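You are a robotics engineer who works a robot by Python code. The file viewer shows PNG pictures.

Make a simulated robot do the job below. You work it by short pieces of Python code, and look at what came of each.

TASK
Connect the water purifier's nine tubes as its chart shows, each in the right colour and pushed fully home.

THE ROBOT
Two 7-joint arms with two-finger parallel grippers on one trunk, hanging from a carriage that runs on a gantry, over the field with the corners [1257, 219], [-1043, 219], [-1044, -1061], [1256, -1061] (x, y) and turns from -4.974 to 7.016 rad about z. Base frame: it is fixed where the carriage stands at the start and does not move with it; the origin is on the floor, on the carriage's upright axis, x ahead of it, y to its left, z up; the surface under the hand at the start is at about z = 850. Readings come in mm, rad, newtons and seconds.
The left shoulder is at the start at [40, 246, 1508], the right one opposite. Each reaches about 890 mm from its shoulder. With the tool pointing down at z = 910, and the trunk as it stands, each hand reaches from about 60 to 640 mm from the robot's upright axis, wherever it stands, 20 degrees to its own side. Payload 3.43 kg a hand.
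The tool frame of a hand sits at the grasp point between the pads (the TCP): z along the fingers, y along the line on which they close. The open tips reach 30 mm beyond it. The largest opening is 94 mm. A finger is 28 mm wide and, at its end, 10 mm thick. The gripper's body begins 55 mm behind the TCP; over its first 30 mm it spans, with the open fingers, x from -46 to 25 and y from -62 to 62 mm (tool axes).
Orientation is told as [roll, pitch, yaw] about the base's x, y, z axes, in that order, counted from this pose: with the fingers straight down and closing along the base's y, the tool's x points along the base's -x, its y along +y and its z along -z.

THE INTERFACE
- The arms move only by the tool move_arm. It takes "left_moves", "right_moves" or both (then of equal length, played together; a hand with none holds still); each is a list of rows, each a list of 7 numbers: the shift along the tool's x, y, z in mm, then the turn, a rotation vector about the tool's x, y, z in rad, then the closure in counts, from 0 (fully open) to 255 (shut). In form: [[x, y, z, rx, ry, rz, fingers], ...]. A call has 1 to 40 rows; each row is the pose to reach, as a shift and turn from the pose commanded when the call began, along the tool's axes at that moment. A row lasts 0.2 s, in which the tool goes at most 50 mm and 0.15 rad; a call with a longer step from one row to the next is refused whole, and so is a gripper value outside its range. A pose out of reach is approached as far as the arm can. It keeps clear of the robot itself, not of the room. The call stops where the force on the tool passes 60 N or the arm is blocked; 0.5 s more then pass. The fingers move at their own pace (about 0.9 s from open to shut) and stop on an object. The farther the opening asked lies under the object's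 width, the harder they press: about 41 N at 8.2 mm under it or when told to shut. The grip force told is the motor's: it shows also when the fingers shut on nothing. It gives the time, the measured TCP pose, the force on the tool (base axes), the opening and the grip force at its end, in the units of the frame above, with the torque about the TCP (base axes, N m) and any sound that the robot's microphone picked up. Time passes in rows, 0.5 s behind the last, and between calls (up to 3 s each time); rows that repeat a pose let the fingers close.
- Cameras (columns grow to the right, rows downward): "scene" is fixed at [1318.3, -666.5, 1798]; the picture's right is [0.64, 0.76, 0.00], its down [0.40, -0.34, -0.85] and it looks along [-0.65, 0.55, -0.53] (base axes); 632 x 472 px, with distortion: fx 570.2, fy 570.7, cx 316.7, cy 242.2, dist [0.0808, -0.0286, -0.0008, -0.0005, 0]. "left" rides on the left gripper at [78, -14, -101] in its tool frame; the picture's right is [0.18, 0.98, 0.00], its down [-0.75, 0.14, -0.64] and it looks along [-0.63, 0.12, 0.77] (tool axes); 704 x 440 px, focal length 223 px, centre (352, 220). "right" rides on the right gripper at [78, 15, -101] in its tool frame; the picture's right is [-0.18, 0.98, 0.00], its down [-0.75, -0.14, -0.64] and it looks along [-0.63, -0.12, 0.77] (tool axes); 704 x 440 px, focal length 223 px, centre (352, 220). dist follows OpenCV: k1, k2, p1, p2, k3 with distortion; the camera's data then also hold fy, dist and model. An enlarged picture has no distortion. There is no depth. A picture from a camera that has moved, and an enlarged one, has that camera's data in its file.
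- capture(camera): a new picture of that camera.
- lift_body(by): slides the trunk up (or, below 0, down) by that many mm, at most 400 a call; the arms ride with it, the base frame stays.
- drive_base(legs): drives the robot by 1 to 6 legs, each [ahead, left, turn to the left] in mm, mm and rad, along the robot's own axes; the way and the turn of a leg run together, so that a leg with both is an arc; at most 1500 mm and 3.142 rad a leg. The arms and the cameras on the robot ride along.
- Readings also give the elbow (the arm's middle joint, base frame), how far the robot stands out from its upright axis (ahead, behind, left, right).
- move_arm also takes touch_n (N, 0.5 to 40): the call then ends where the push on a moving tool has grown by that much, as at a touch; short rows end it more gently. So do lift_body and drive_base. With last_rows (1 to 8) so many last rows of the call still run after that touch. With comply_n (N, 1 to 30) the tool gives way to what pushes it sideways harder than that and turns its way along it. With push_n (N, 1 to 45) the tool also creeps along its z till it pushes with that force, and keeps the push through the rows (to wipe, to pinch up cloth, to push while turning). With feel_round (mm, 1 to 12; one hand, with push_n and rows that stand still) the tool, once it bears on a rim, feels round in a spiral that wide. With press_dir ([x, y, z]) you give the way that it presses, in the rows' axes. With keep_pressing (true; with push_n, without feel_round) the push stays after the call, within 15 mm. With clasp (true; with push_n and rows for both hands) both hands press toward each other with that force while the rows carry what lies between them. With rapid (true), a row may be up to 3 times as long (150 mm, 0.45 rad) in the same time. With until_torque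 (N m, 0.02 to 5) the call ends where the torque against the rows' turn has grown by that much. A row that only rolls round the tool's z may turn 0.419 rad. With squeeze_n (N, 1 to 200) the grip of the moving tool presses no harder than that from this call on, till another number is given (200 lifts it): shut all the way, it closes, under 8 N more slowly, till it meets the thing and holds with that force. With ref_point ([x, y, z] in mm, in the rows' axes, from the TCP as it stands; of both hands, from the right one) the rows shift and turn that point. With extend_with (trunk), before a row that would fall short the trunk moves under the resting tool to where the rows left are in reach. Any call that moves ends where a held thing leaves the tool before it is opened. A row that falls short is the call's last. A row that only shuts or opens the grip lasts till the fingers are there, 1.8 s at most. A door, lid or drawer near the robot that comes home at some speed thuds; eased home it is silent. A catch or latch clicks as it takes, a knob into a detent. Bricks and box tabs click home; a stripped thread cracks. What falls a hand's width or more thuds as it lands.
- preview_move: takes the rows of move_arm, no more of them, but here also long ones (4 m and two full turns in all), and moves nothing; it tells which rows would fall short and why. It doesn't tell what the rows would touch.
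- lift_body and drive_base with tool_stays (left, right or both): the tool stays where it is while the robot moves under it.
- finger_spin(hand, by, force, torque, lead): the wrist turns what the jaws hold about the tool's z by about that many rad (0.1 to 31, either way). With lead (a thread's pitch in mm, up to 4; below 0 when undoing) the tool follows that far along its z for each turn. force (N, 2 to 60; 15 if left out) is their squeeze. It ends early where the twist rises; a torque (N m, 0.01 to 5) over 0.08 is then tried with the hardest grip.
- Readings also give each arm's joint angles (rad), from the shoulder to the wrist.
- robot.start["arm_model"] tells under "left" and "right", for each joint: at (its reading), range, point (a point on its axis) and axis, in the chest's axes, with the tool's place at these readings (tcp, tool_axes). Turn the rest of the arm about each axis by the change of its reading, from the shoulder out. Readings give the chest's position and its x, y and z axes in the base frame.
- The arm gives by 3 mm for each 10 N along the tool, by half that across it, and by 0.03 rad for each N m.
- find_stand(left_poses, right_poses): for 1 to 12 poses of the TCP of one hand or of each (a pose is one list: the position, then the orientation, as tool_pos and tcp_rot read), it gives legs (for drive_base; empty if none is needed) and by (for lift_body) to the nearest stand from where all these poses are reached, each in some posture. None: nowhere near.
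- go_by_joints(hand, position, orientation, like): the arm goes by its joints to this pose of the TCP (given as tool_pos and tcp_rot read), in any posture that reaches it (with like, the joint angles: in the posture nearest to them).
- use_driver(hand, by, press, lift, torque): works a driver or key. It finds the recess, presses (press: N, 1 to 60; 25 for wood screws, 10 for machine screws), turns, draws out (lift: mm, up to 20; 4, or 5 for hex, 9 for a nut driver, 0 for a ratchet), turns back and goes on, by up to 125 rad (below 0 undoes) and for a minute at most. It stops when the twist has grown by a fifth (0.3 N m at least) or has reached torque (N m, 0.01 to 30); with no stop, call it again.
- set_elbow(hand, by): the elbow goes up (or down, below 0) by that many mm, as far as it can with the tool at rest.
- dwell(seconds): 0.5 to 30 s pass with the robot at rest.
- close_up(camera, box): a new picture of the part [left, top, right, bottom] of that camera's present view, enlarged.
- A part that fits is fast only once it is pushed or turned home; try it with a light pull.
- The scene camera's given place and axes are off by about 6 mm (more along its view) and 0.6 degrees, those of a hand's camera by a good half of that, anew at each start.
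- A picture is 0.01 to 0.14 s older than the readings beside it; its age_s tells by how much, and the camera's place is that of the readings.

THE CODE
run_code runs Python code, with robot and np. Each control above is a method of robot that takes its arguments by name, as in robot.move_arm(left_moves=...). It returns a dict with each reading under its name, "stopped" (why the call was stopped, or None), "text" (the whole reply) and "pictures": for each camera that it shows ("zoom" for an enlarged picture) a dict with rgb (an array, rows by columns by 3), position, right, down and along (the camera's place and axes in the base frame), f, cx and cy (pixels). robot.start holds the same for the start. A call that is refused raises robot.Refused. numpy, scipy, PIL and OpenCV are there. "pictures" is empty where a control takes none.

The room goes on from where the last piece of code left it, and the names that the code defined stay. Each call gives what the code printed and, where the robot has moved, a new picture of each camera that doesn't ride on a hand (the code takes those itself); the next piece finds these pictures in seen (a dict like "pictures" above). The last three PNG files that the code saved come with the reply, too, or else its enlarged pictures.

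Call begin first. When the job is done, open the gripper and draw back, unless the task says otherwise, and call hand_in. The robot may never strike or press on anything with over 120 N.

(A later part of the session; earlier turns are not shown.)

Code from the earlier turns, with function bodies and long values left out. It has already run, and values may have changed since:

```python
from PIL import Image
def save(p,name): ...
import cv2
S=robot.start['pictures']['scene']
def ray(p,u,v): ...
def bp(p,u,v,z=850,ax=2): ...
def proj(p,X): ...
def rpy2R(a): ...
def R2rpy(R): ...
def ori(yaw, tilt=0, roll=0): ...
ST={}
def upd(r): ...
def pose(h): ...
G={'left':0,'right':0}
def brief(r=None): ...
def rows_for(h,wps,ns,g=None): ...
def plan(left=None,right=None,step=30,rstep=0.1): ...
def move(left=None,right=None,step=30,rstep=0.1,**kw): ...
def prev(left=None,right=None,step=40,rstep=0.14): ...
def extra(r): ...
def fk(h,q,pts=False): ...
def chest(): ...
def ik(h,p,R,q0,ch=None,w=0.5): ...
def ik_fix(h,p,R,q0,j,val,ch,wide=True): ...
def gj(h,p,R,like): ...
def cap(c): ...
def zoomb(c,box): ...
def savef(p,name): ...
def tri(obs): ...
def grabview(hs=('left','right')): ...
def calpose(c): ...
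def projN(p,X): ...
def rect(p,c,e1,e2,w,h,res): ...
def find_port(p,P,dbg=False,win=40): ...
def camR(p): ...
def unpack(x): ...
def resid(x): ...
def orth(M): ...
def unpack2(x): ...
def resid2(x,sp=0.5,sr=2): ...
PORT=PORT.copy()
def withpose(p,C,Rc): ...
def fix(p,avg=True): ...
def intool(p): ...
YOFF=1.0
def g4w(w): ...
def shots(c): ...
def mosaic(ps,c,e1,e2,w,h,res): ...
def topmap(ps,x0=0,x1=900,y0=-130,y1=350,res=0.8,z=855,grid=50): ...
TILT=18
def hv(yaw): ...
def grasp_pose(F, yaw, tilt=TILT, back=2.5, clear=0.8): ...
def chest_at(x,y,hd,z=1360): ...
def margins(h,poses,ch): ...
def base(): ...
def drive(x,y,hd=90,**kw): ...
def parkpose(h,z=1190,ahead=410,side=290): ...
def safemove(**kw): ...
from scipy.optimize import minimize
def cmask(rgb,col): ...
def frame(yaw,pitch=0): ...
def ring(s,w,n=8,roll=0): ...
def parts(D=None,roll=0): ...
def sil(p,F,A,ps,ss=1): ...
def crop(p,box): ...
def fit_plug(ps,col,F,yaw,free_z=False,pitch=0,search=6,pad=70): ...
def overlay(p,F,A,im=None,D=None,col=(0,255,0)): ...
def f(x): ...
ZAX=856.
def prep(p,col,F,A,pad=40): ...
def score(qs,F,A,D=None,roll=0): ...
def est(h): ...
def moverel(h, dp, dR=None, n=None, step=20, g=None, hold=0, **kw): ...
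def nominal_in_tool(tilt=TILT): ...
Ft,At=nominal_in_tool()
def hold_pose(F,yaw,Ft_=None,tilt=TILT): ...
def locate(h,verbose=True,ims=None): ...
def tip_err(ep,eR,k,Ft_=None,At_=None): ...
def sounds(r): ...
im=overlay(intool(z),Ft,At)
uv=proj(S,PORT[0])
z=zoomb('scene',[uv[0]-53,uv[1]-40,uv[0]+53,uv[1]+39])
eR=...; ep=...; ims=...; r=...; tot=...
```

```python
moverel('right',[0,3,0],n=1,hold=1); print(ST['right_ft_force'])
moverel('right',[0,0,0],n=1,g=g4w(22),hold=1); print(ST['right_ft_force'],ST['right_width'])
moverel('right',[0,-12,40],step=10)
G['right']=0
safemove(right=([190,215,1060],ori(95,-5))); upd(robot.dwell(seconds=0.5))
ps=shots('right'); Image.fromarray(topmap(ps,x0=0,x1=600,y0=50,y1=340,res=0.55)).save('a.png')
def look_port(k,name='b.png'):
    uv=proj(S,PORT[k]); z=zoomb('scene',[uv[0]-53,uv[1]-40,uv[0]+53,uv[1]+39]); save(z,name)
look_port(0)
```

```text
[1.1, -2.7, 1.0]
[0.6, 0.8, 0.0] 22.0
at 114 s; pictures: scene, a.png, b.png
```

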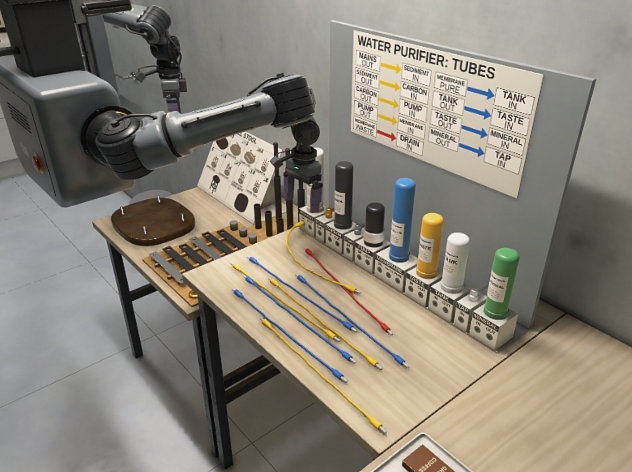

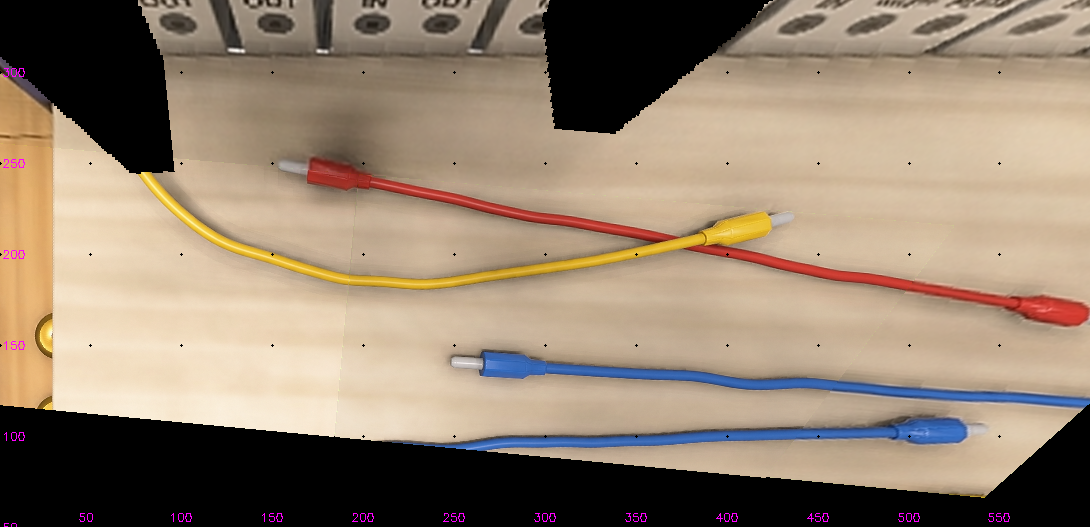

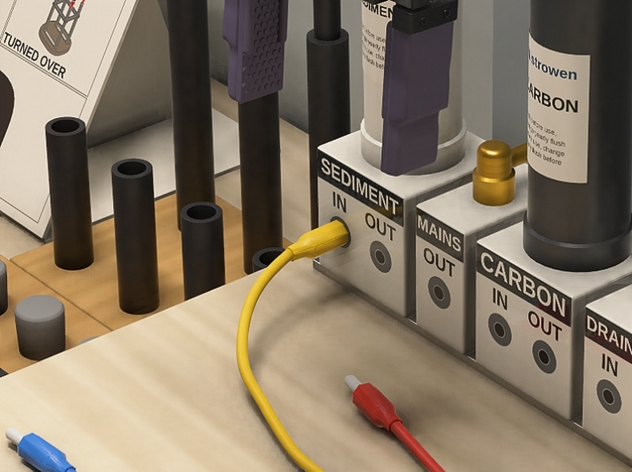

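```python
other={'left':'right','right':'left'}
def readypose(h,z=1050):
    bx,by,bh=base(); sg=1 if h=='left' else -1
    return np.array([bx,by,z])+hv(bh)*440+hv(bh+90)*230*sg, ori(bh-35*sg,5)
def switch(h,bx,by=-300,hd=90):
    G['left']=G['right']=0
    safemove(**{h:readypose(h,1120),other[h]:parkpose(other[h])})
    drive(bx,by,hd)
def zoom_at(h,X,w=157):
    p=fix(cap(h)); uv=proj(p,X); hh=w*440/704
    l=np.clip(uv[0]-w/2,0,704-w); t=np.clip(uv[1]-hh/2,0,440-hh)
    return fix(zoomb(h,[l,t,l+w,t+hh]))
def hover(h,col,F,yaw,dz=45,w=40,via=None,name='a.png',tilt=TILT):
    G[h]=g4w(w); p,R=grasp_pose(F,yaw,tilt)
    safemove(**{h:(via or [])+[(p+[0,0,dz+50],R),(p+[0,0,dz],R)]}); upd(robot.dwell(seconds=0.5))
    z=zoom_at(h,np.array(F)-hv(yaw)*15); F,yw,pt,q=fit_plug([z],col,F,yaw,search=8,pad=100)
    print('plug',F.round(1),round(yw,1),'q',round(q,2)); Image.fromarray(overlay(z,F,frame(yw))).save(name)
    return F,yw,z
switch('left',450)
F,yw,z=hover('left','Y',[421,217,ZAX+2],13); brief()
uv=proj(S,[420,217,860]); save(zoomb('scene',[uv[0]-53,uv[1]-40,uv[0]+53,uv[1]+39]),'b.png')
```

```text
plug [417.5 216.8 858. ] 13.4 q 0.96
left [398.1 209.7 931.1] [  0.2 -17.9  13.3] F [-0.1, -0.6, 0.2] w 40.3 g 0.1 q [ 1.66  0.36 -2.21  1.6  -0.65  0.1   1.49]
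right [ 747.2  107.2 1191.7] [-2.000e-01  1.000e-01  1.198e+02] F [-0.3, 0.0, -0.4] w 94.1 g 0.1 q [ 2.42  0.9  -2.23  2.13 -1.36  0.44  2.15]
at 122 s; pictures: scene, a.png, b.png
```

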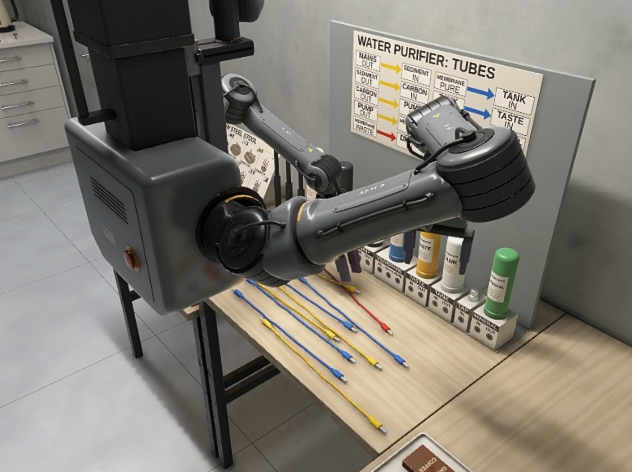

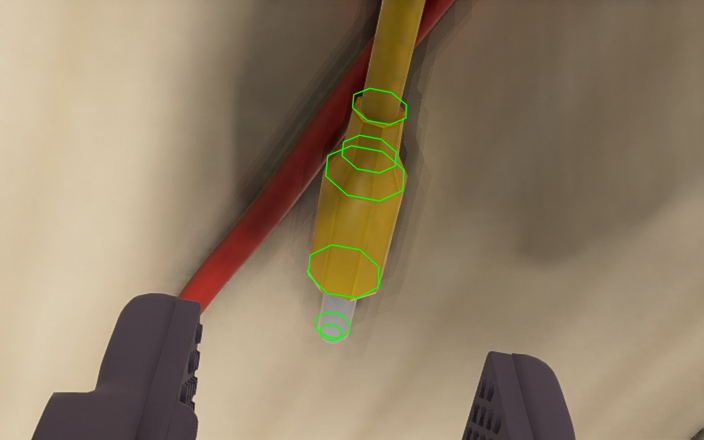

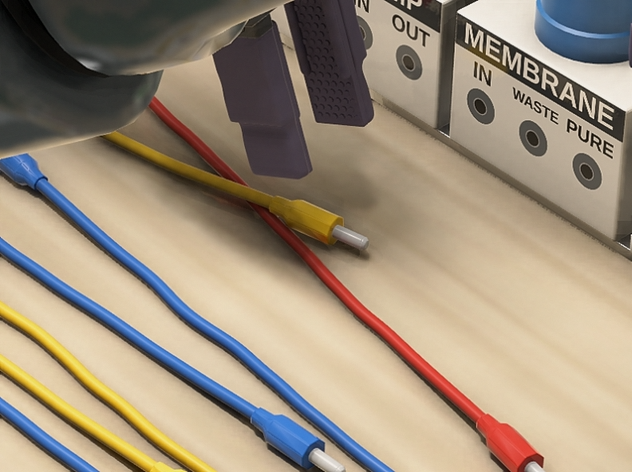

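```python
def rough_pose(F,yaw,s=-8,tipz=858,tilt=0):
    R=ori(yaw,tilt); c=np.array(F,float)+hv(yaw)*s; c[2]=tipz
    return c-R@[0,YOFF,30],R
p,R=rough_pose(F,yw,tipz=868)
moverel('left',p-z['ep'],R@z['eR'].T,g=g4w(22),hold=1)
r=moverel('left',[0,0,-16],n=10,touch_n=3); e=est('left'); print(e[0]+e[1]@[0,YOFF,30],r['left_ft_force'])
save(zoomb('left',[273,120,430,218]),'a.png')
uv=proj(S,[420,217,860]); save(zoomb('scene',[uv[0]-53,uv[1]-40,uv[0]+53,uv[1]+39]),'b.png')
```

```text
STOPPED: stopped in row 9 (left hand): the force on the tool changed by as much as was asked; the commanded pose now lies on the row's line, as far along as the tool got
[409.79261012 215.88940814 856.64946627] [-0.2, -0.1, 1.2]
at 125 s; pictures: scene, a.png, b.png
```

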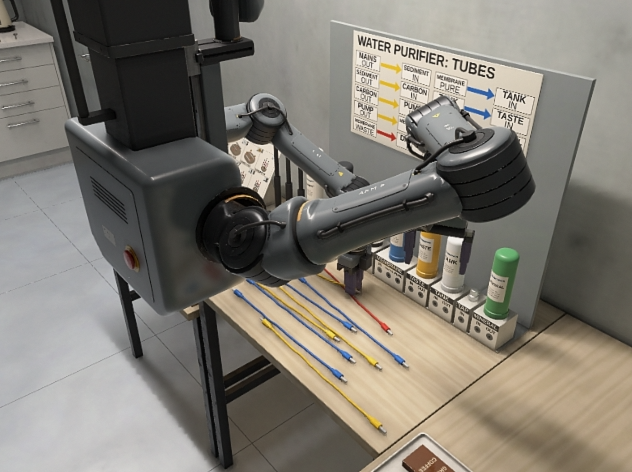

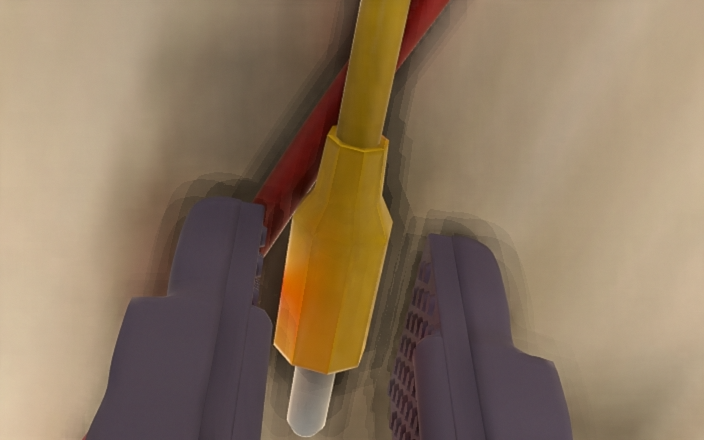

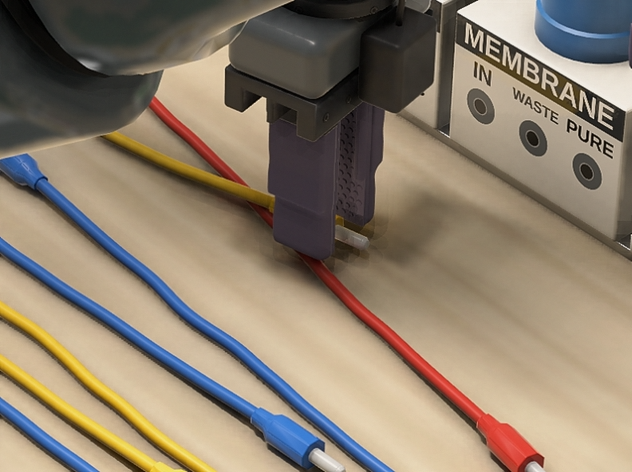

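```python
moverel('left',[0,0,0.4],n=1,g=g4w(6),hold=2); print(ST['left_width'],ST['left_grip_force'])
moverel('left',[0,0,25],step=8); print(ST['left_width'],ST['left_grip_force'])
save(zoomb('left',[273,120,430,218]),'a.png')
if ST['left_width']>9:
    p,R=rough_pose([275,190,856],25,tipz=880); safemove(left=(p,R),step=15)
    r=moverel('left',[0,0,-20],n=3); r=moverel('left',[0,0,-9],n=7,touch_n=3); e=est('left'); print(e[0]+e[1]@[0,YOFF,30],r['left_ft_force'])
    moverel('left',[0,0,0],n=1,g=g4w(30),hold=1); moverel('left',[0,0,25],step=10)
    F,yw,z=hover('left','Y',[275,190,ZAX],25,name='b.png')
```

```text
12.6 29.0
12.6 29.6
STOPPED: stopped in row 7 (left hand): the force on the tool changed by as much as was asked; the commanded pose now lies on the row's line, as far along as the tool got
[268.33600994 187.66022896 855.72836008] [-0.3, 0.4, 0.2]
code20:48: RuntimeWarning: invalid value encountered in scalar divide
  return Fx,yw,pt,-f(x)/area
plug [351.9 237.3 856. ] -11.4 q nan
at 138 s; pictures: scene, a.png, b.png
```

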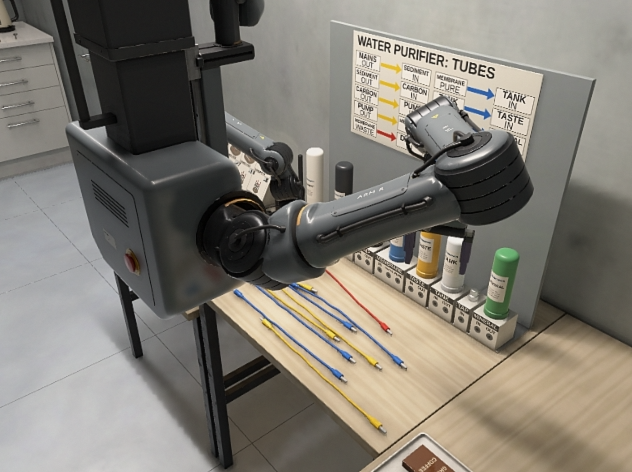

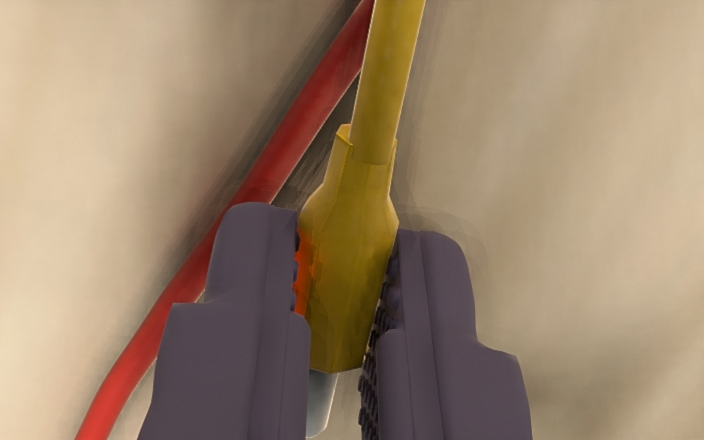

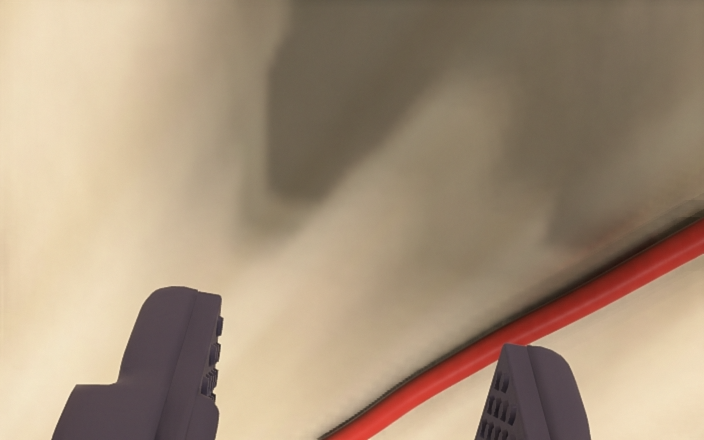

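```python
def survey(h,x,y,z=1080,yaw=None,name='a.png',box=None,res=0.6):
    G[h]=0; yaw=yaw or (70 if h=='left' else 110)
    safemove(**{h:([x,y,z],ori(yaw,-3))}); upd(robot.dwell(seconds=0.5)); ps=shots(h)
    box=box or (max(0,x-320),min(900,x+320),-100,340)
    Image.fromarray(topmap(ps,*box,res=res)).save(name); return ps
ps=survey('left',250,150,1120)
```

```text
at 141 s; pictures: scene, a.png
```

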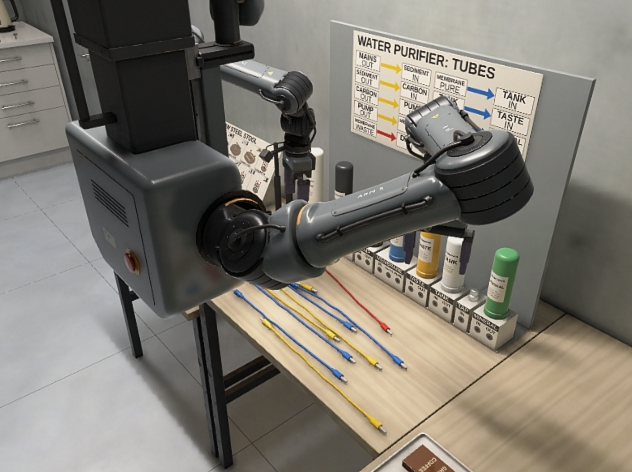

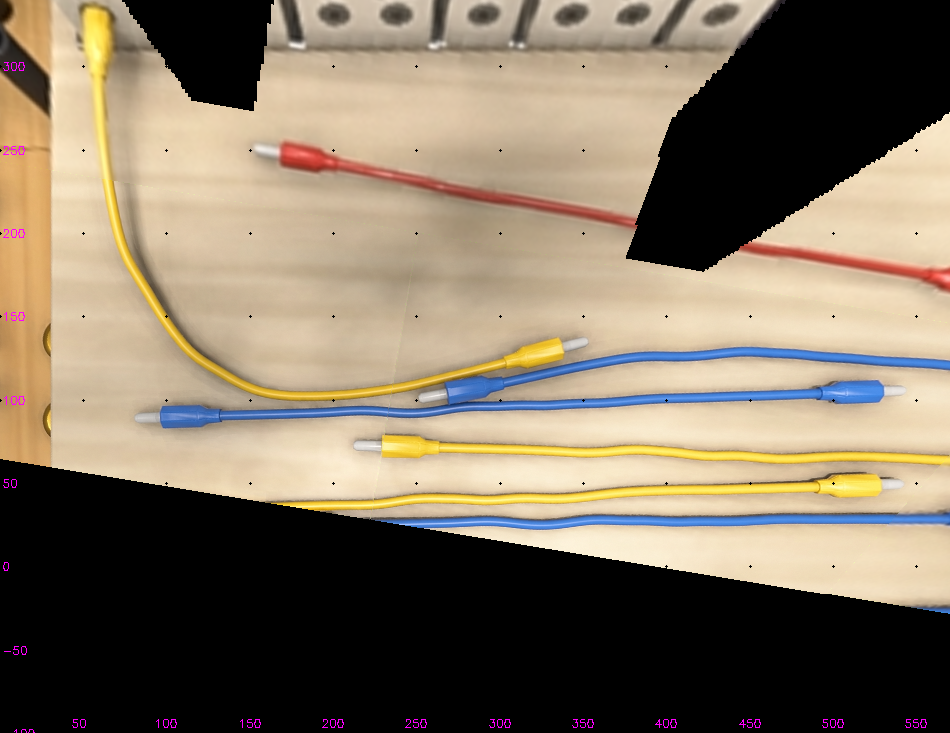

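```python
_prep=prep
def fingermask(rgb):
    a=cv2.GaussianBlur(rgb,(0,0),1.2).astype('f4')+1; R_,G_,B_=a[...,0],a[...,1],a[...,2]
    return (B_/G_>1.02)&(R_/G_>1.03)&(B_/R_>0.85)&(B_/R_<1.35)&(a.max(2)<150)
def prep(p,col,F,A,pad=40):
    q=_prep(p,col,F,A,pad); fm=fingermask(q['rgb']); q['m'][fm]=0; q['g'][fm]=0; return q
def fit_plug(ps,col,F,yaw,free_z=False,pitch=0,search=6,pad=70):
    F=np.array(F,float); qs=[prep(p,col,F,frame(yaw,pitch),pad) for p in ps]
    a,b=hv(yaw),hv(yaw+90)
    def get(x): return F+a*x[0]+b*x[1]+(np.array([0,0,x[3]]) if free_z else 0),yaw+x[2],(pitch+x[4] if free_z else pitch)
    def f(x):
        Fx,yw,pt=get(x); return -score(qs,Fx,frame(yw,pt))
    n=5 if free_z else 3
    c=[np.r_[i,j,k,np.zeros(n-3)] for i in np.linspace(-search,search,5) for j in np.linspace(-search,search,7) for k in(-8,0,8)]
    x=min(c,key=f)
    for sc in(2,0.7):
        x=minimize(f,x,method='Nelder-Mead',options=dict(initial_simplex=np.vstack([x,x+np.diag([1,1,2,1,2][:n])*sc]),xatol=0.03,fatol=0.5,maxfev=300)).x
    Fx,yw,pt=get(x); area=sum(sil(q,Fx,frame(yw,pt),parts()[0]+[parts()[1]]).sum() for q in qs)
    qual=-f(x)/max(area,1)
    if qual<0.45: save(ps[0],'fail.png'); raise RuntimeError(f'plug not found {Fx} {yw} {qual}')
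    return Fx,yw,pt,qual
def goto_est(h,z,p,R,**kw): return moverel(h,p-z['ep'],R@z['eR'].T,**kw)
def rough_grab(h,F,yw,z,s=-8):
    p,R=rough_pose(F,yw,s=s,tipz=868)
    goto_est(h,z,p,R,g=g4w(22),hold=1)
    r=moverel(h,[0,0,-14],n=9,touch_n=3); e=est(h); print('tips',(e[0]+e[1]@[0,YOFF,30]).round(1))
    moverel(h,[0,0,0.4],n=1,g=g4w(6),hold=2); print('width',ST[h+'_width'],ST[h+'_grip_force'])
    assert 9<ST[h+'_width']<15.5
def cage_at(h,col,F,yw,lift=8,s=-8,name='b.png'):
    moverel(h,[0,0,lift],step=8)
    p,R=rough_pose(F,yw,s=s,tipz=857+lift); safemove(**{h:(p,R)},step=12)
    r=moverel(h,[0,0,-lift-4],n=int(lift/1.5)+3,touch_n=3)
    moverel(h,[0,0,0],n=1,g=g4w(20),hold=1)
    z=fix(cap(h)); p,R=grasp_pose(F,yw,back=3.5); goto_est(h,z,p+[0,0,2.5],R,hold=2)
    z=zoom_at(h,np.array(F)-hv(yw)*15); F2,yw2,pt,q=fit_plug([z],col,F,yw,search=8,pad=100)
    print('caged',F2.round(1),round(yw2,1),'q',round(q,2)); Image.fromarray(overlay(z,F2,frame(yw2))).save(name)
    return F2,yw2,z
F,yw,z=hover('left','Y',[337,131,ZAX],14)
rough_grab('left',F,yw,z)
F,yw,z=cage_at('left','Y',[350,165,ZAX],14)
```

```text
plug [336.3 130.7 856. ] 14.6 q 0.87
STOPPED: stopped in row 9 (left hand): the force on the tool changed by as much as was asked; the commanded pose now lies on the row's line, as far along as the tool got
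tips [326.6 127.3 856.9]
width 12.3 31.1
STOPPED: stopped in row 8 (left hand): the force on the tool changed by as much as was asked; the commanded pose now lies on the row's line, as far along as the tool got
caged [358.2 168.1 856. ] 23.8 q 0.82
at 156 s; pictures: scene, a.png, b.png
```

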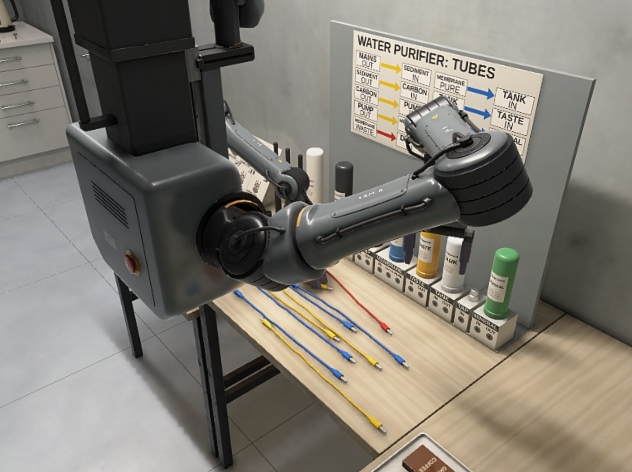

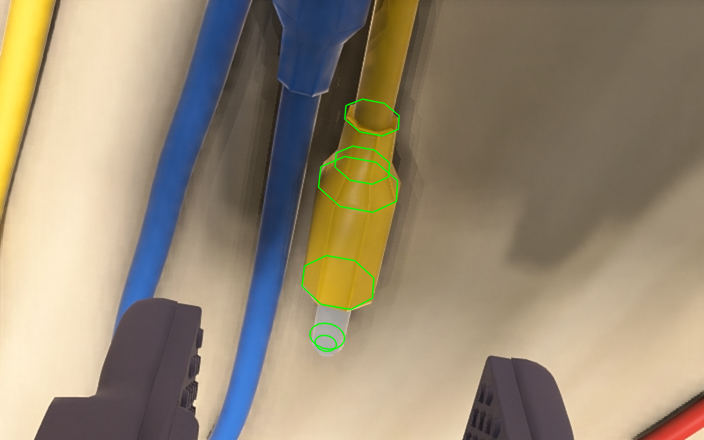

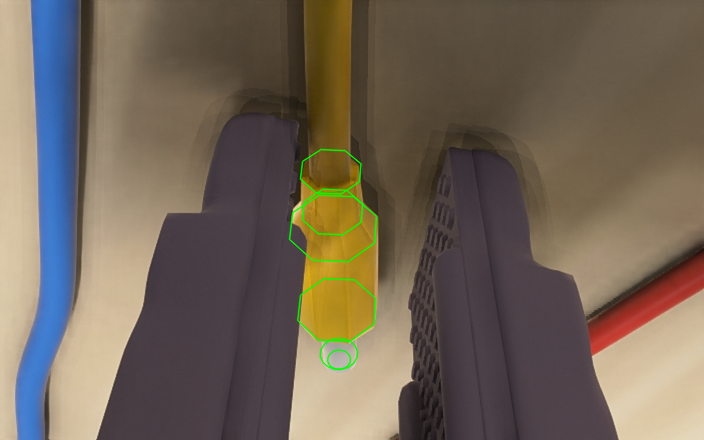

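```python
BACK=3.5
def refine(h,col,F,yw,z,dz,w=None,lat=0,name='a.png'):
    p,R=grasp_pose(F,yw,back=BACK); goto_est(h,z,p+[0,0,dz]+hv(yw+90)*lat,R,hold=2,g=None if w is None else g4w(w),step=12)
    z=zoom_at(h,np.array(F)-hv(yw)*15); F,yw,pt,q=fit_plug([z],col,F,yw,search=4)
    d=grasp_pose(F,yw,back=BACK)[0]-z['ep']
    print('plug',F.round(1),round(yw,1),'q',round(q,2),'togo along/lat/z',np.round([d@hv(yw),d@hv(yw+90),d[2]],1)); Image.fromarray(overlay(z,F,frame(yw))).save(name)
    return F,yw,z
HB={'right':[293,150,410,223],'left':[283,155,400,228]}
def plug_in_tool(back=None,up=1.9,bk=1.1):
    p,R=grasp_pose([0,0,0],0,back=BACK if back is None else back); return R.T@(np.array([-bk,0,up])-p),R.T@frame(0)
FT={h:plug_in_tool()[0] for h in('left','right')}
def take(h,F,yw,z,lat=0,name='b.png',lift=25):
    p,R=grasp_pose(F,yw,back=BACK); d=p+hv(yw+90)*lat-z['ep']
    d[2]=min(0,d[2]+3); moverel(h,d,R@z['eR'].T,step=6,hold=1)
    r=moverel(h,[0,0,-9],n=12,touch_n=5); e=est(h); cz=(e[0]+e[1]@[14,0,30])[2]; print('corner z',round(cz,1),r[h+'_ft_force'])
    if cz>853: save(zoomb(h,[273,120,430,218]),name); raise RuntimeError('touch too high')
    moverel(h,[0,0,0.3],n=1,g=255,hold=2)
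    moverel(h,[0,0,lift],step=8,hold=1); print('width',ST[h+'_width'],ST[h+'_grip_force'],ST[h+'_ft_force'])
    zz=zoomb(h,HB[h]); Image.fromarray(overlay(intool(zz),FT[h],At)).save(name); return zz
F,yw,z=refine('left','Y',F,yw,z,2.5,lat=2.5)
```

```text
plug [360.6 166.9 856. ] 23.5 q 0.8 togo along/lat/z [ 1.9 -3.4 -2.5]
at 157 s; pictures: scene, a.png
```

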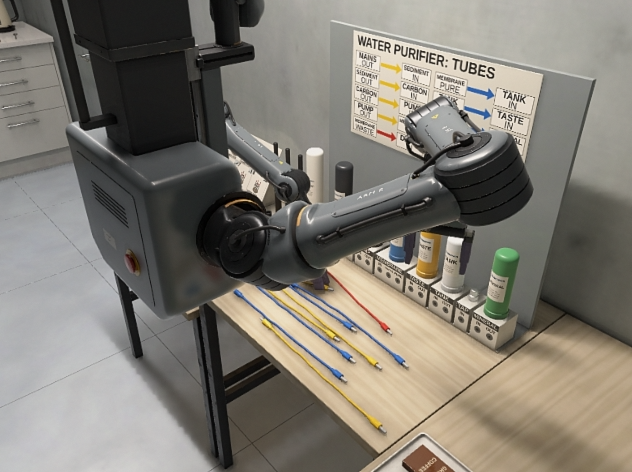

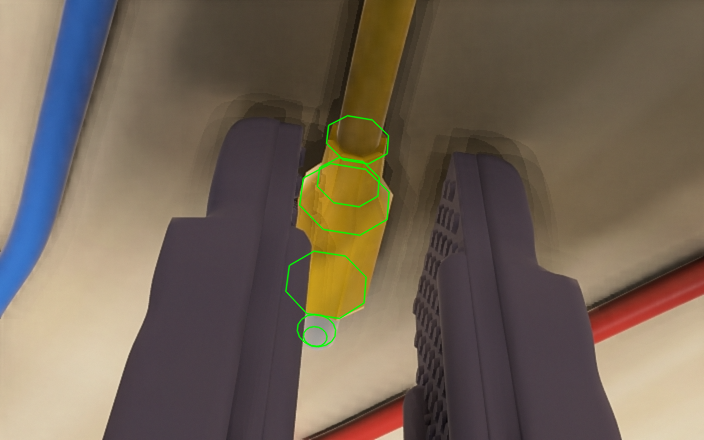

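```python
zz=take('left',F,yw,z,lat=3)
```

```text
STOPPED: stopped in row 6 (left hand): the force on the tool changed by as much as was asked; the commanded pose now lies on the row's line, as far along as the tool got
corner z 850.4 [0.4, -0.1, -0.7]
width 11.9 40.8 [-0.1, 0.0, 0.1]
at 162 s; pictures: scene, b.png
```

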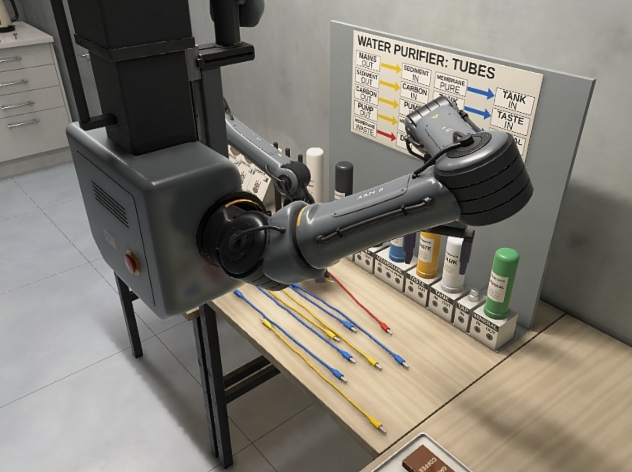

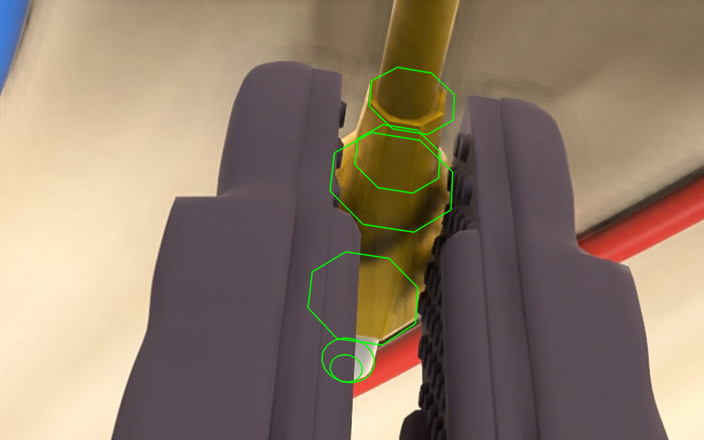

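```python
def carry(h,k,via,standoff=42):
    wp=[hold_pose(F,yaw,FT[h]) for F,yaw in via]+[hold_pose(PORT[k]+[0,-standoff,6],90,FT[h])]
    safemove(**{h:wp},step=15,rstep=0.08); upd(robot.dwell(seconds=0.5))
    print('width',ST[h+'_width'],ST[h+'_ft_force'],np.round(ST[h+'_joint angles'],2))
def align(h,k,gap=3,Ft_=None,At_=None):
    Ft_=FT[h] if Ft_ is None else Ft_
    for g_ in (gap+6,gap):
        ep,eR,ims=locate(h); e,ang=tip_err(ep,eR,k,Ft_,At_)
        moverel(h,-e+[0,-g_,0],ori(90,TILT)@eR.T if g_>gap else None,step=8,hold=2)
    ep,eR,ims=locate(h); e,ang=tip_err(ep,eR,k,Ft_,At_); print('tip err',e.round(2),ang.round(1))
    z=intool(zoomb(h,HB[h])); im=overlay(z,Ft_,At if At_ is None else At_)
    t=np.linspace(0,2*np.pi,40)
    for rr in(9,4):
        C=(PORT[k]+np.c_[rr*np.cos(t),0*t,rr*np.sin(t)]-ep)@eR
        cv2.polylines(im,[((projN(z,C)-0.5)*16).round().astype('i4')],True,(255,0,255),1,cv2.LINE_AA,4)
    Image.fromarray(im).save('a.png'); look_port(k)
    return e
carry('left',2,[([300,215,915],45),([200,245,915],75)])
e=align('left',2)
```

```text
width 11.8 [-0.2, -0.6, 0.4] [ 1.55  0.85 -2.02  1.67 -0.88 -0.29  2.34]
ports [3, 4, 5, 6, 7] corr [ 0.18 -0.68 -0.12 -0.14 -1.15 -0.44]
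ports [3, 4, 5, 6, 7] corr [ 0.11 -0.37 -0.16 -0.1   0.24 -1.21]
ports [3, 4, 5, 6, 7] corr [ 0.82  0.33  0.71  0.17 -1.27  0.17]
tip err [-0.43 -2.33 -0.4 ] [90.2  0.1]
at 168 s; pictures: scene, a.png, b.png
```

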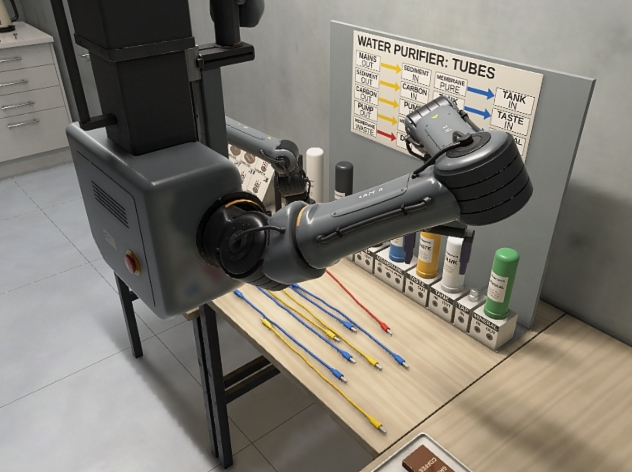

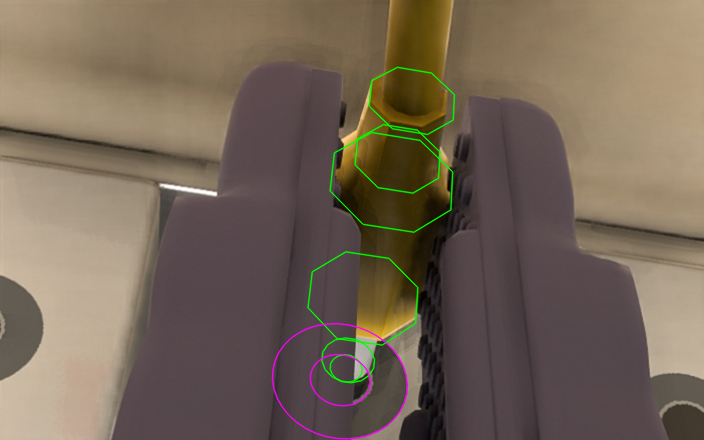

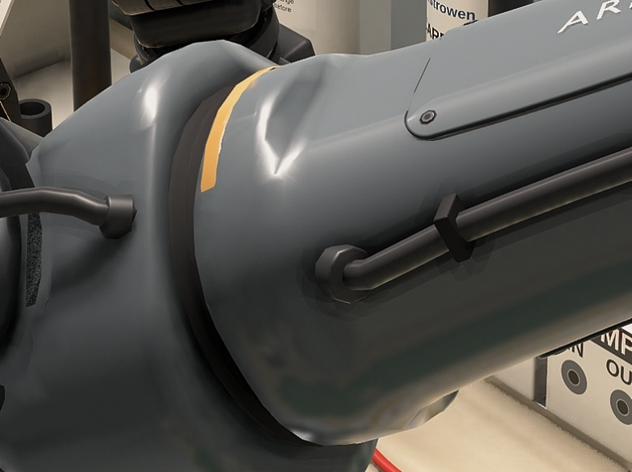

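```python
DONE={}
def tipnow(h,k,Ft_=None):
    ep,eR=est(h); return tip_err(ep,eR,k,FT[h] if Ft_ is None else Ft_)[0]
def insert(h,k,e,Ft_=None):
    Ft_=FT[h] if Ft_ is None else Ft_; snd=[]
    moverel(h,[-e[0],0,-e[2]],n=1); tot=e[1]
    for dy in [-e[1]+3,3,4,4,3,3,3,2,2,2,2,2]:
        r=moverel(h,[0,dy,0],step=1.2,hold=2); tot+=dy; t=tipnow(h,k,Ft_); f=r[h+'_ft_force']; snd+=sounds(r)
        print(round(tot,1),t.round(1),f,sounds(r))
        if f[1]<-5 and t[1]<3.5:
            moverel(h,[0,-tot-3,0],step=3,hold=1); print('BLOCKED at rim; backed off'); return False
        if f[1]<-19: break
    ep,eR,_=locate(h,False); eh=tip_err(ep,eR,k,Ft_)[0]; print('home',eh.round(2),snd)
    if not any('snap' in s for s in snd): print('NO SNAP'); moverel(h,[0,f[1]*0.4,0],step=3,hold=1); return False
    r=moverel(h,[0,f[1]*0.45,0],step=3,hold=2)
    for i in range(4):
        if r[h+'_ft_force'][1]>3: break
        r=moverel(h,[0,-1.5,0],n=1,hold=2)
    ep,eR,_=locate(h,False); e2=tip_err(ep,eR,k,Ft_)[0]; print('pull',r[h+'_ft_force'],e2.round(2))
    if r[h+'_ft_force'][1]<2.5 or e2[1]<eh[1]-1.2: print('PULL TEST FAILED'); return False
    r=moverel(h,[0,3.5,0],n=2,hold=2); print('reseat',r[h+'_ft_force'])
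    moverel(h,[0,0,0],n=1,g=g4w(21),hold=1)
    moverel(h,[0,-12,40],step=10); DONE[k]=eh; return True
print(insert('left',2,e))
```

```text
3.0 [-0.3  0.1 -0.3] [-0.7, -2.4, 0.8] []
6.0 [-0.   0.2 -0. ] [0.0, -8.4, 5.3] []
BLOCKED at rim; backed off
False
at 171 s; pictures: scene
```

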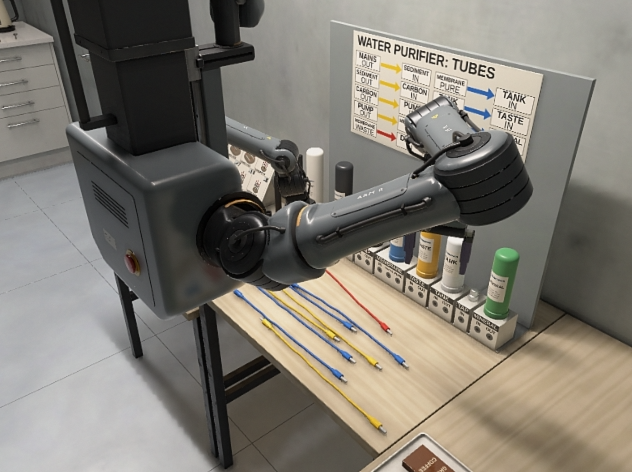

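```python
ep,eR,ims=locate('left'); e,ang=tip_err(ep,eR,2,FT['left']); print(e,ang)
G['right']=0
safemove(right=[([600,150,1080],ori(140,15)),([360,215,940],ori(165,22))]); upd(robot.dwell(seconds=0.5))
zs=zoom_at('right',PORT[2]+[0,-20,0],w=117); save(cap('right'),'b.png')
Fw=ep+eR@FT['left']; Aw=eR@At
im=overlay(zs,Fw,Aw); t=np.linspace(0,2*np.pi,40)
for k in(2,3):
  for rr in(9,4):
    cv2.polylines(im,[((projN(zs,PORT[k]+np.c_[rr*np.cos(t),0*t,rr*np.sin(t)])-0.5)*16).round().astype('i4')],True,(255,0,255),1,cv2.LINE_AA,4)
Image.fromarray(im[::-1,::-1]).save('a.png'); savef(zs,'c.png')
```

```text
ports [3, 4, 5, 6, 7] corr [ 0.23  0.03 -0.22 -0.05 -0.39 -0.05]
[ 0.59864206 -3.4104458   0.02898359] [9.01279734e+01 7.56076263e-02]
at 176 s; pictures: scene, b.png, a.png, c.png
```

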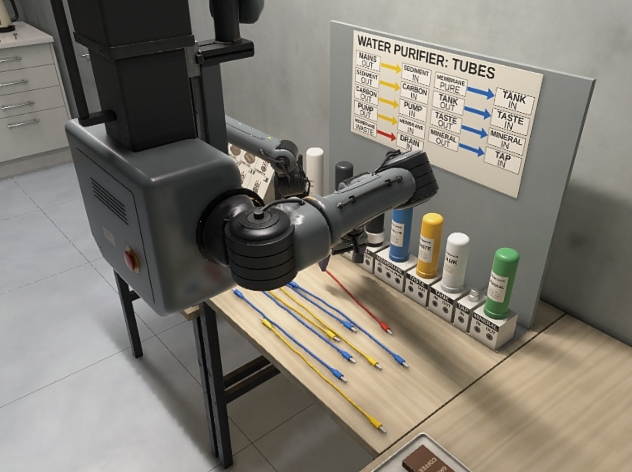

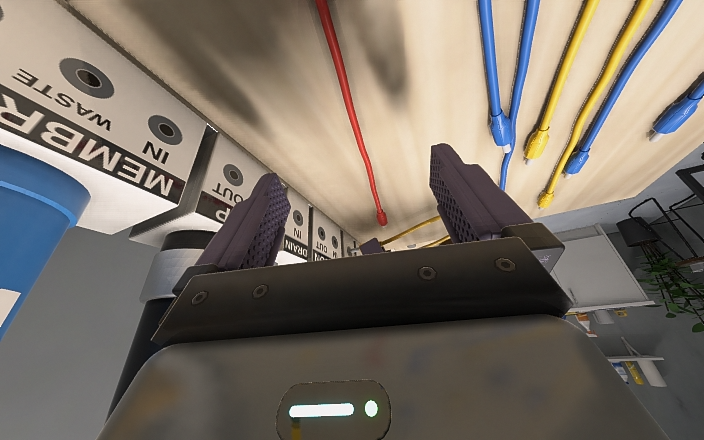

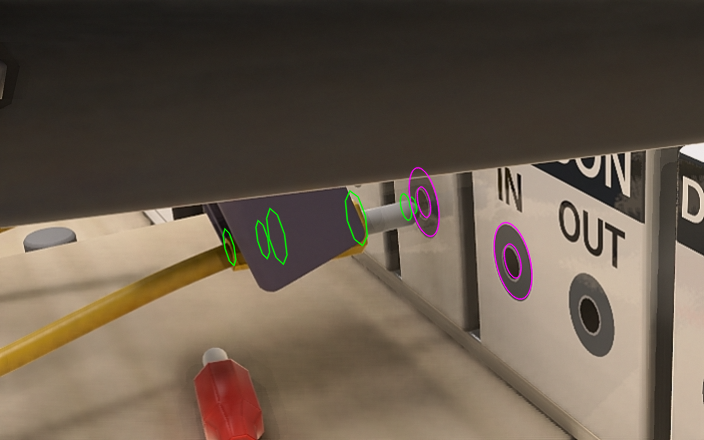

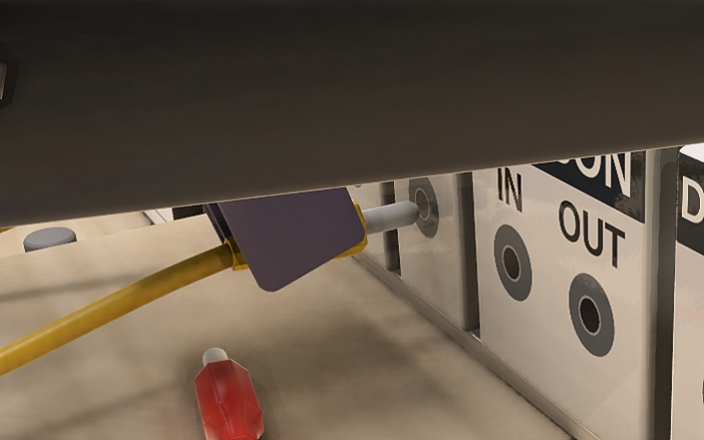

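```python
FT['left']=plug_in_tool(up=0.5,bk=0.1)[0]
safemove(right=([350,215,945],ori(165,30)))
ep,eR,ims=locate('left'); e,ang=tip_err(ep,eR,2,FT['left']); print(e,ang)
ok_=insert('left',2,e-[0,0,0.3]); print(ok_)
savef(zoom_at('right',PORT[2]+[0,-20,0],w=117),'a.png')
```

```text
ports [3, 4, 5, 6, 7] corr [ 0.48 -0.37 -0.33 -0.13 -0.99 -0.15]
[ 0.42037649 -3.10160423 -1.83649755] [9.01378971e+01 5.16641606e-02]
3.0 [ 0.4  2.5 -0.7] [1.6, -0.1, -0.5] []
6.0 [-0.7  4.6 -0.5] [3.3, -2.9, -0.7] []
10.0 [ 0.5  8.7 -1.5] [1.9, -2.8, 1.2] []
14.0 [-0.7 11.6 -0.1] [1.0, -6.2, 2.5] []
17.0 [-0.9 12.5 -0.4] [2.4, -11.4, 4.9] []
20.0 [-0.5 15.4 -0.8] [2.9, -9.5, 2.3] ['heard: snap']
23.0 [-0.4 15.7 -0.9] [3.1, -13.3, 4.3] []
25.0 [ 0.2 16.1 -0.8] [2.7, -17.5, 5.9] []
27.0 [-0.1 16.1 -1.2] [2.6, -20.8, 8.0] []
home [-0.08 16.13 -0.81] ['heard: snap']
pull [2.4, 3.6, -3.4] [-0.1  16.13 -0.73]
reseat [3.3, -4.8, 0.5]
True
at 196 s; pictures: scene, a.png
```

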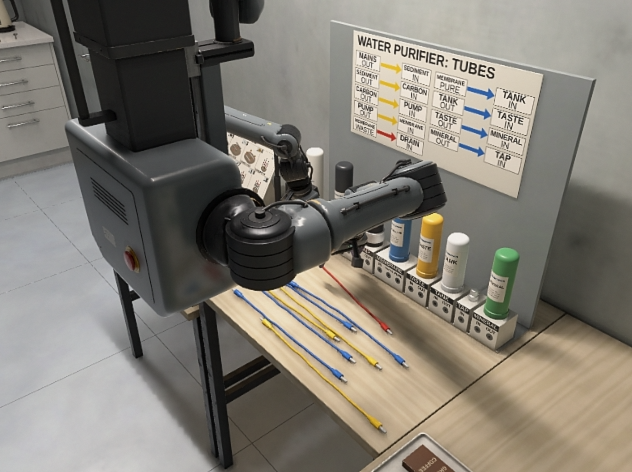

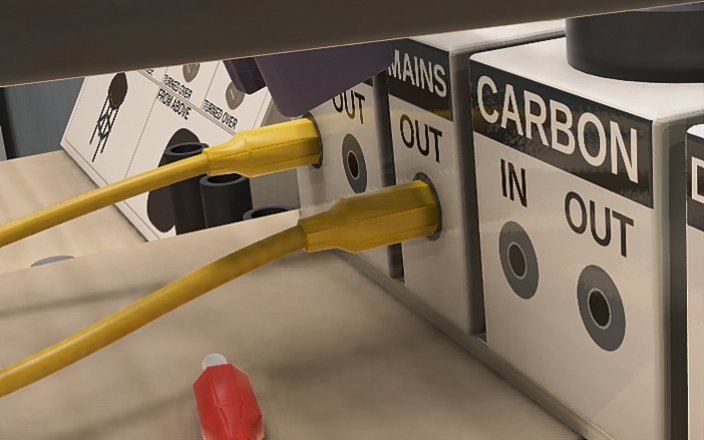

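```python
FT['right']=plug_in_tool(up=1.2,bk=1.1)[0]
G['left']=G['right']=0
def survey2(name='a.png',y=170):
    bx=base()[0]; G['left']=G['right']=0
    safemove(left=([bx-230,y,1150],ori(75,-5)),right=([bx+200,y,1150],ori(108,-5))); upd(robot.dwell(seconds=0.5))
    ps=shots('left')+shots('right'); Image.fromarray(topmap(ps,y0=-100)).save(name); return ps
moverel('left',[0,-40,60]); safemove(right=([520,160,1050],ori(140,10)))
ps=survey2()
```

```text
at 202 s; pictures: scene, a.png
```

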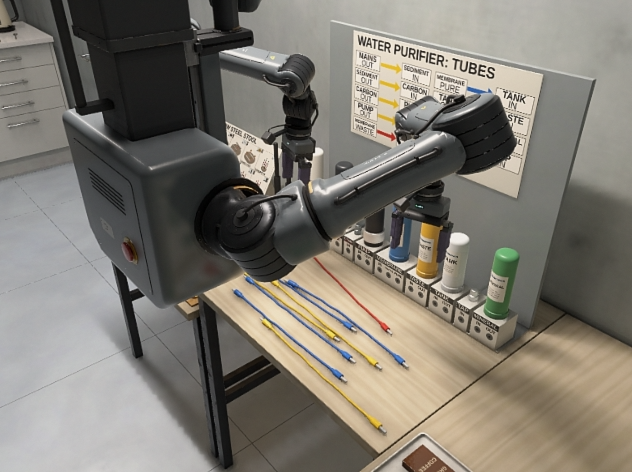

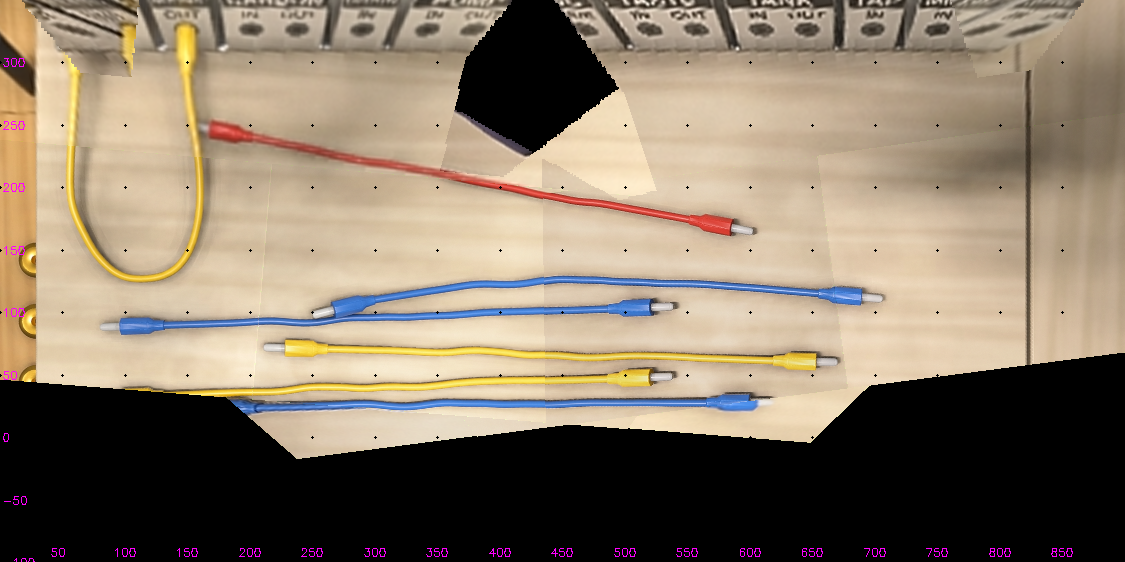

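```python
switch('right',20)
F,yw,z=hover('right','R',[169.9,246.3,ZAX],170.5,w=30)
F,yw,z=refine('right','R',F,yw,z,14,w=23,name='b.png')
look_port(3,'c.png')
```

```text
plug [169.8 245.4 856. ] 169.3 q 0.84
plug [169.1 246.2 856. ] 169.3 q 0.85 togo along/lat/z [  0.1  -0.8 -14.6]
at 210 s; pictures: scene, a.png, b.png, c.png
```

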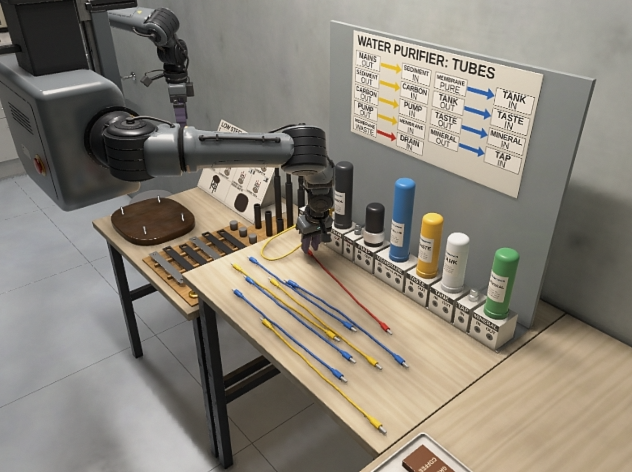

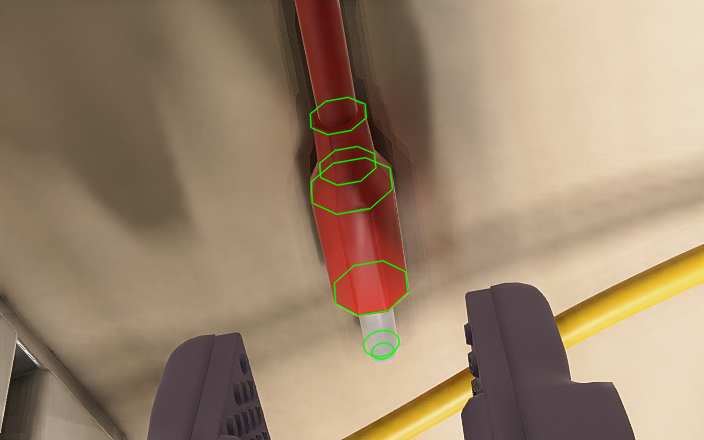

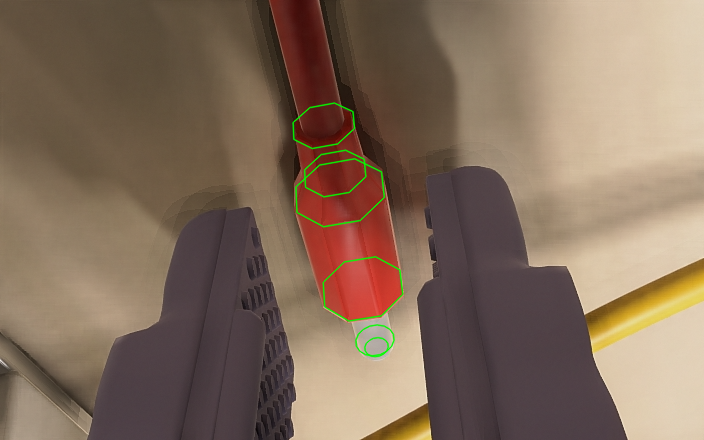

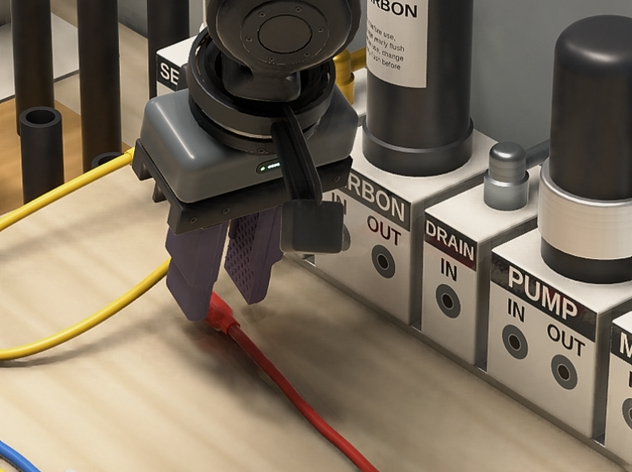

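```python
zz=take('right',F,yw,z,lift=5,name='c.png')
carry('right',5,[([205,240,864],169),([240,245,900],140)])
e=align('right',5)
```

```text
STOPPED: stopped in row 10 (right hand): the force on the tool changed by as much as was asked; the commanded pose now lies on the row's line, as far along as the tool got
corner z 850.2 [0.1, 0.5, 0.6]
width 11.9 40.6 [-0.3, 0.0, -0.7]
width 11.8 [0.2, 0.1, -0.5] [ 1.44  0.79 -1.93  1.64 -0.9  -0.35  2.35]
ports [1, 3, 4, 7, 8, 9, 10, 11] corr [-0.19  0.06 -0.81 -0.19 -0.05 -1.22]
ports [1, 3, 4, 7, 8, 9, 10, 11] corr [-0.22  0.32 -0.41 -0.06  0.11 -0.77]
ports [1, 3, 4, 7, 8, 9, 10, 11] corr [-0.13  0.86  0.86  0.22 -0.71 -0.16]
tip err [ 0.06 -3.3   0.22] [89.8  0.2]
at 224 s; pictures: scene, c.png, a.png, b.png
```

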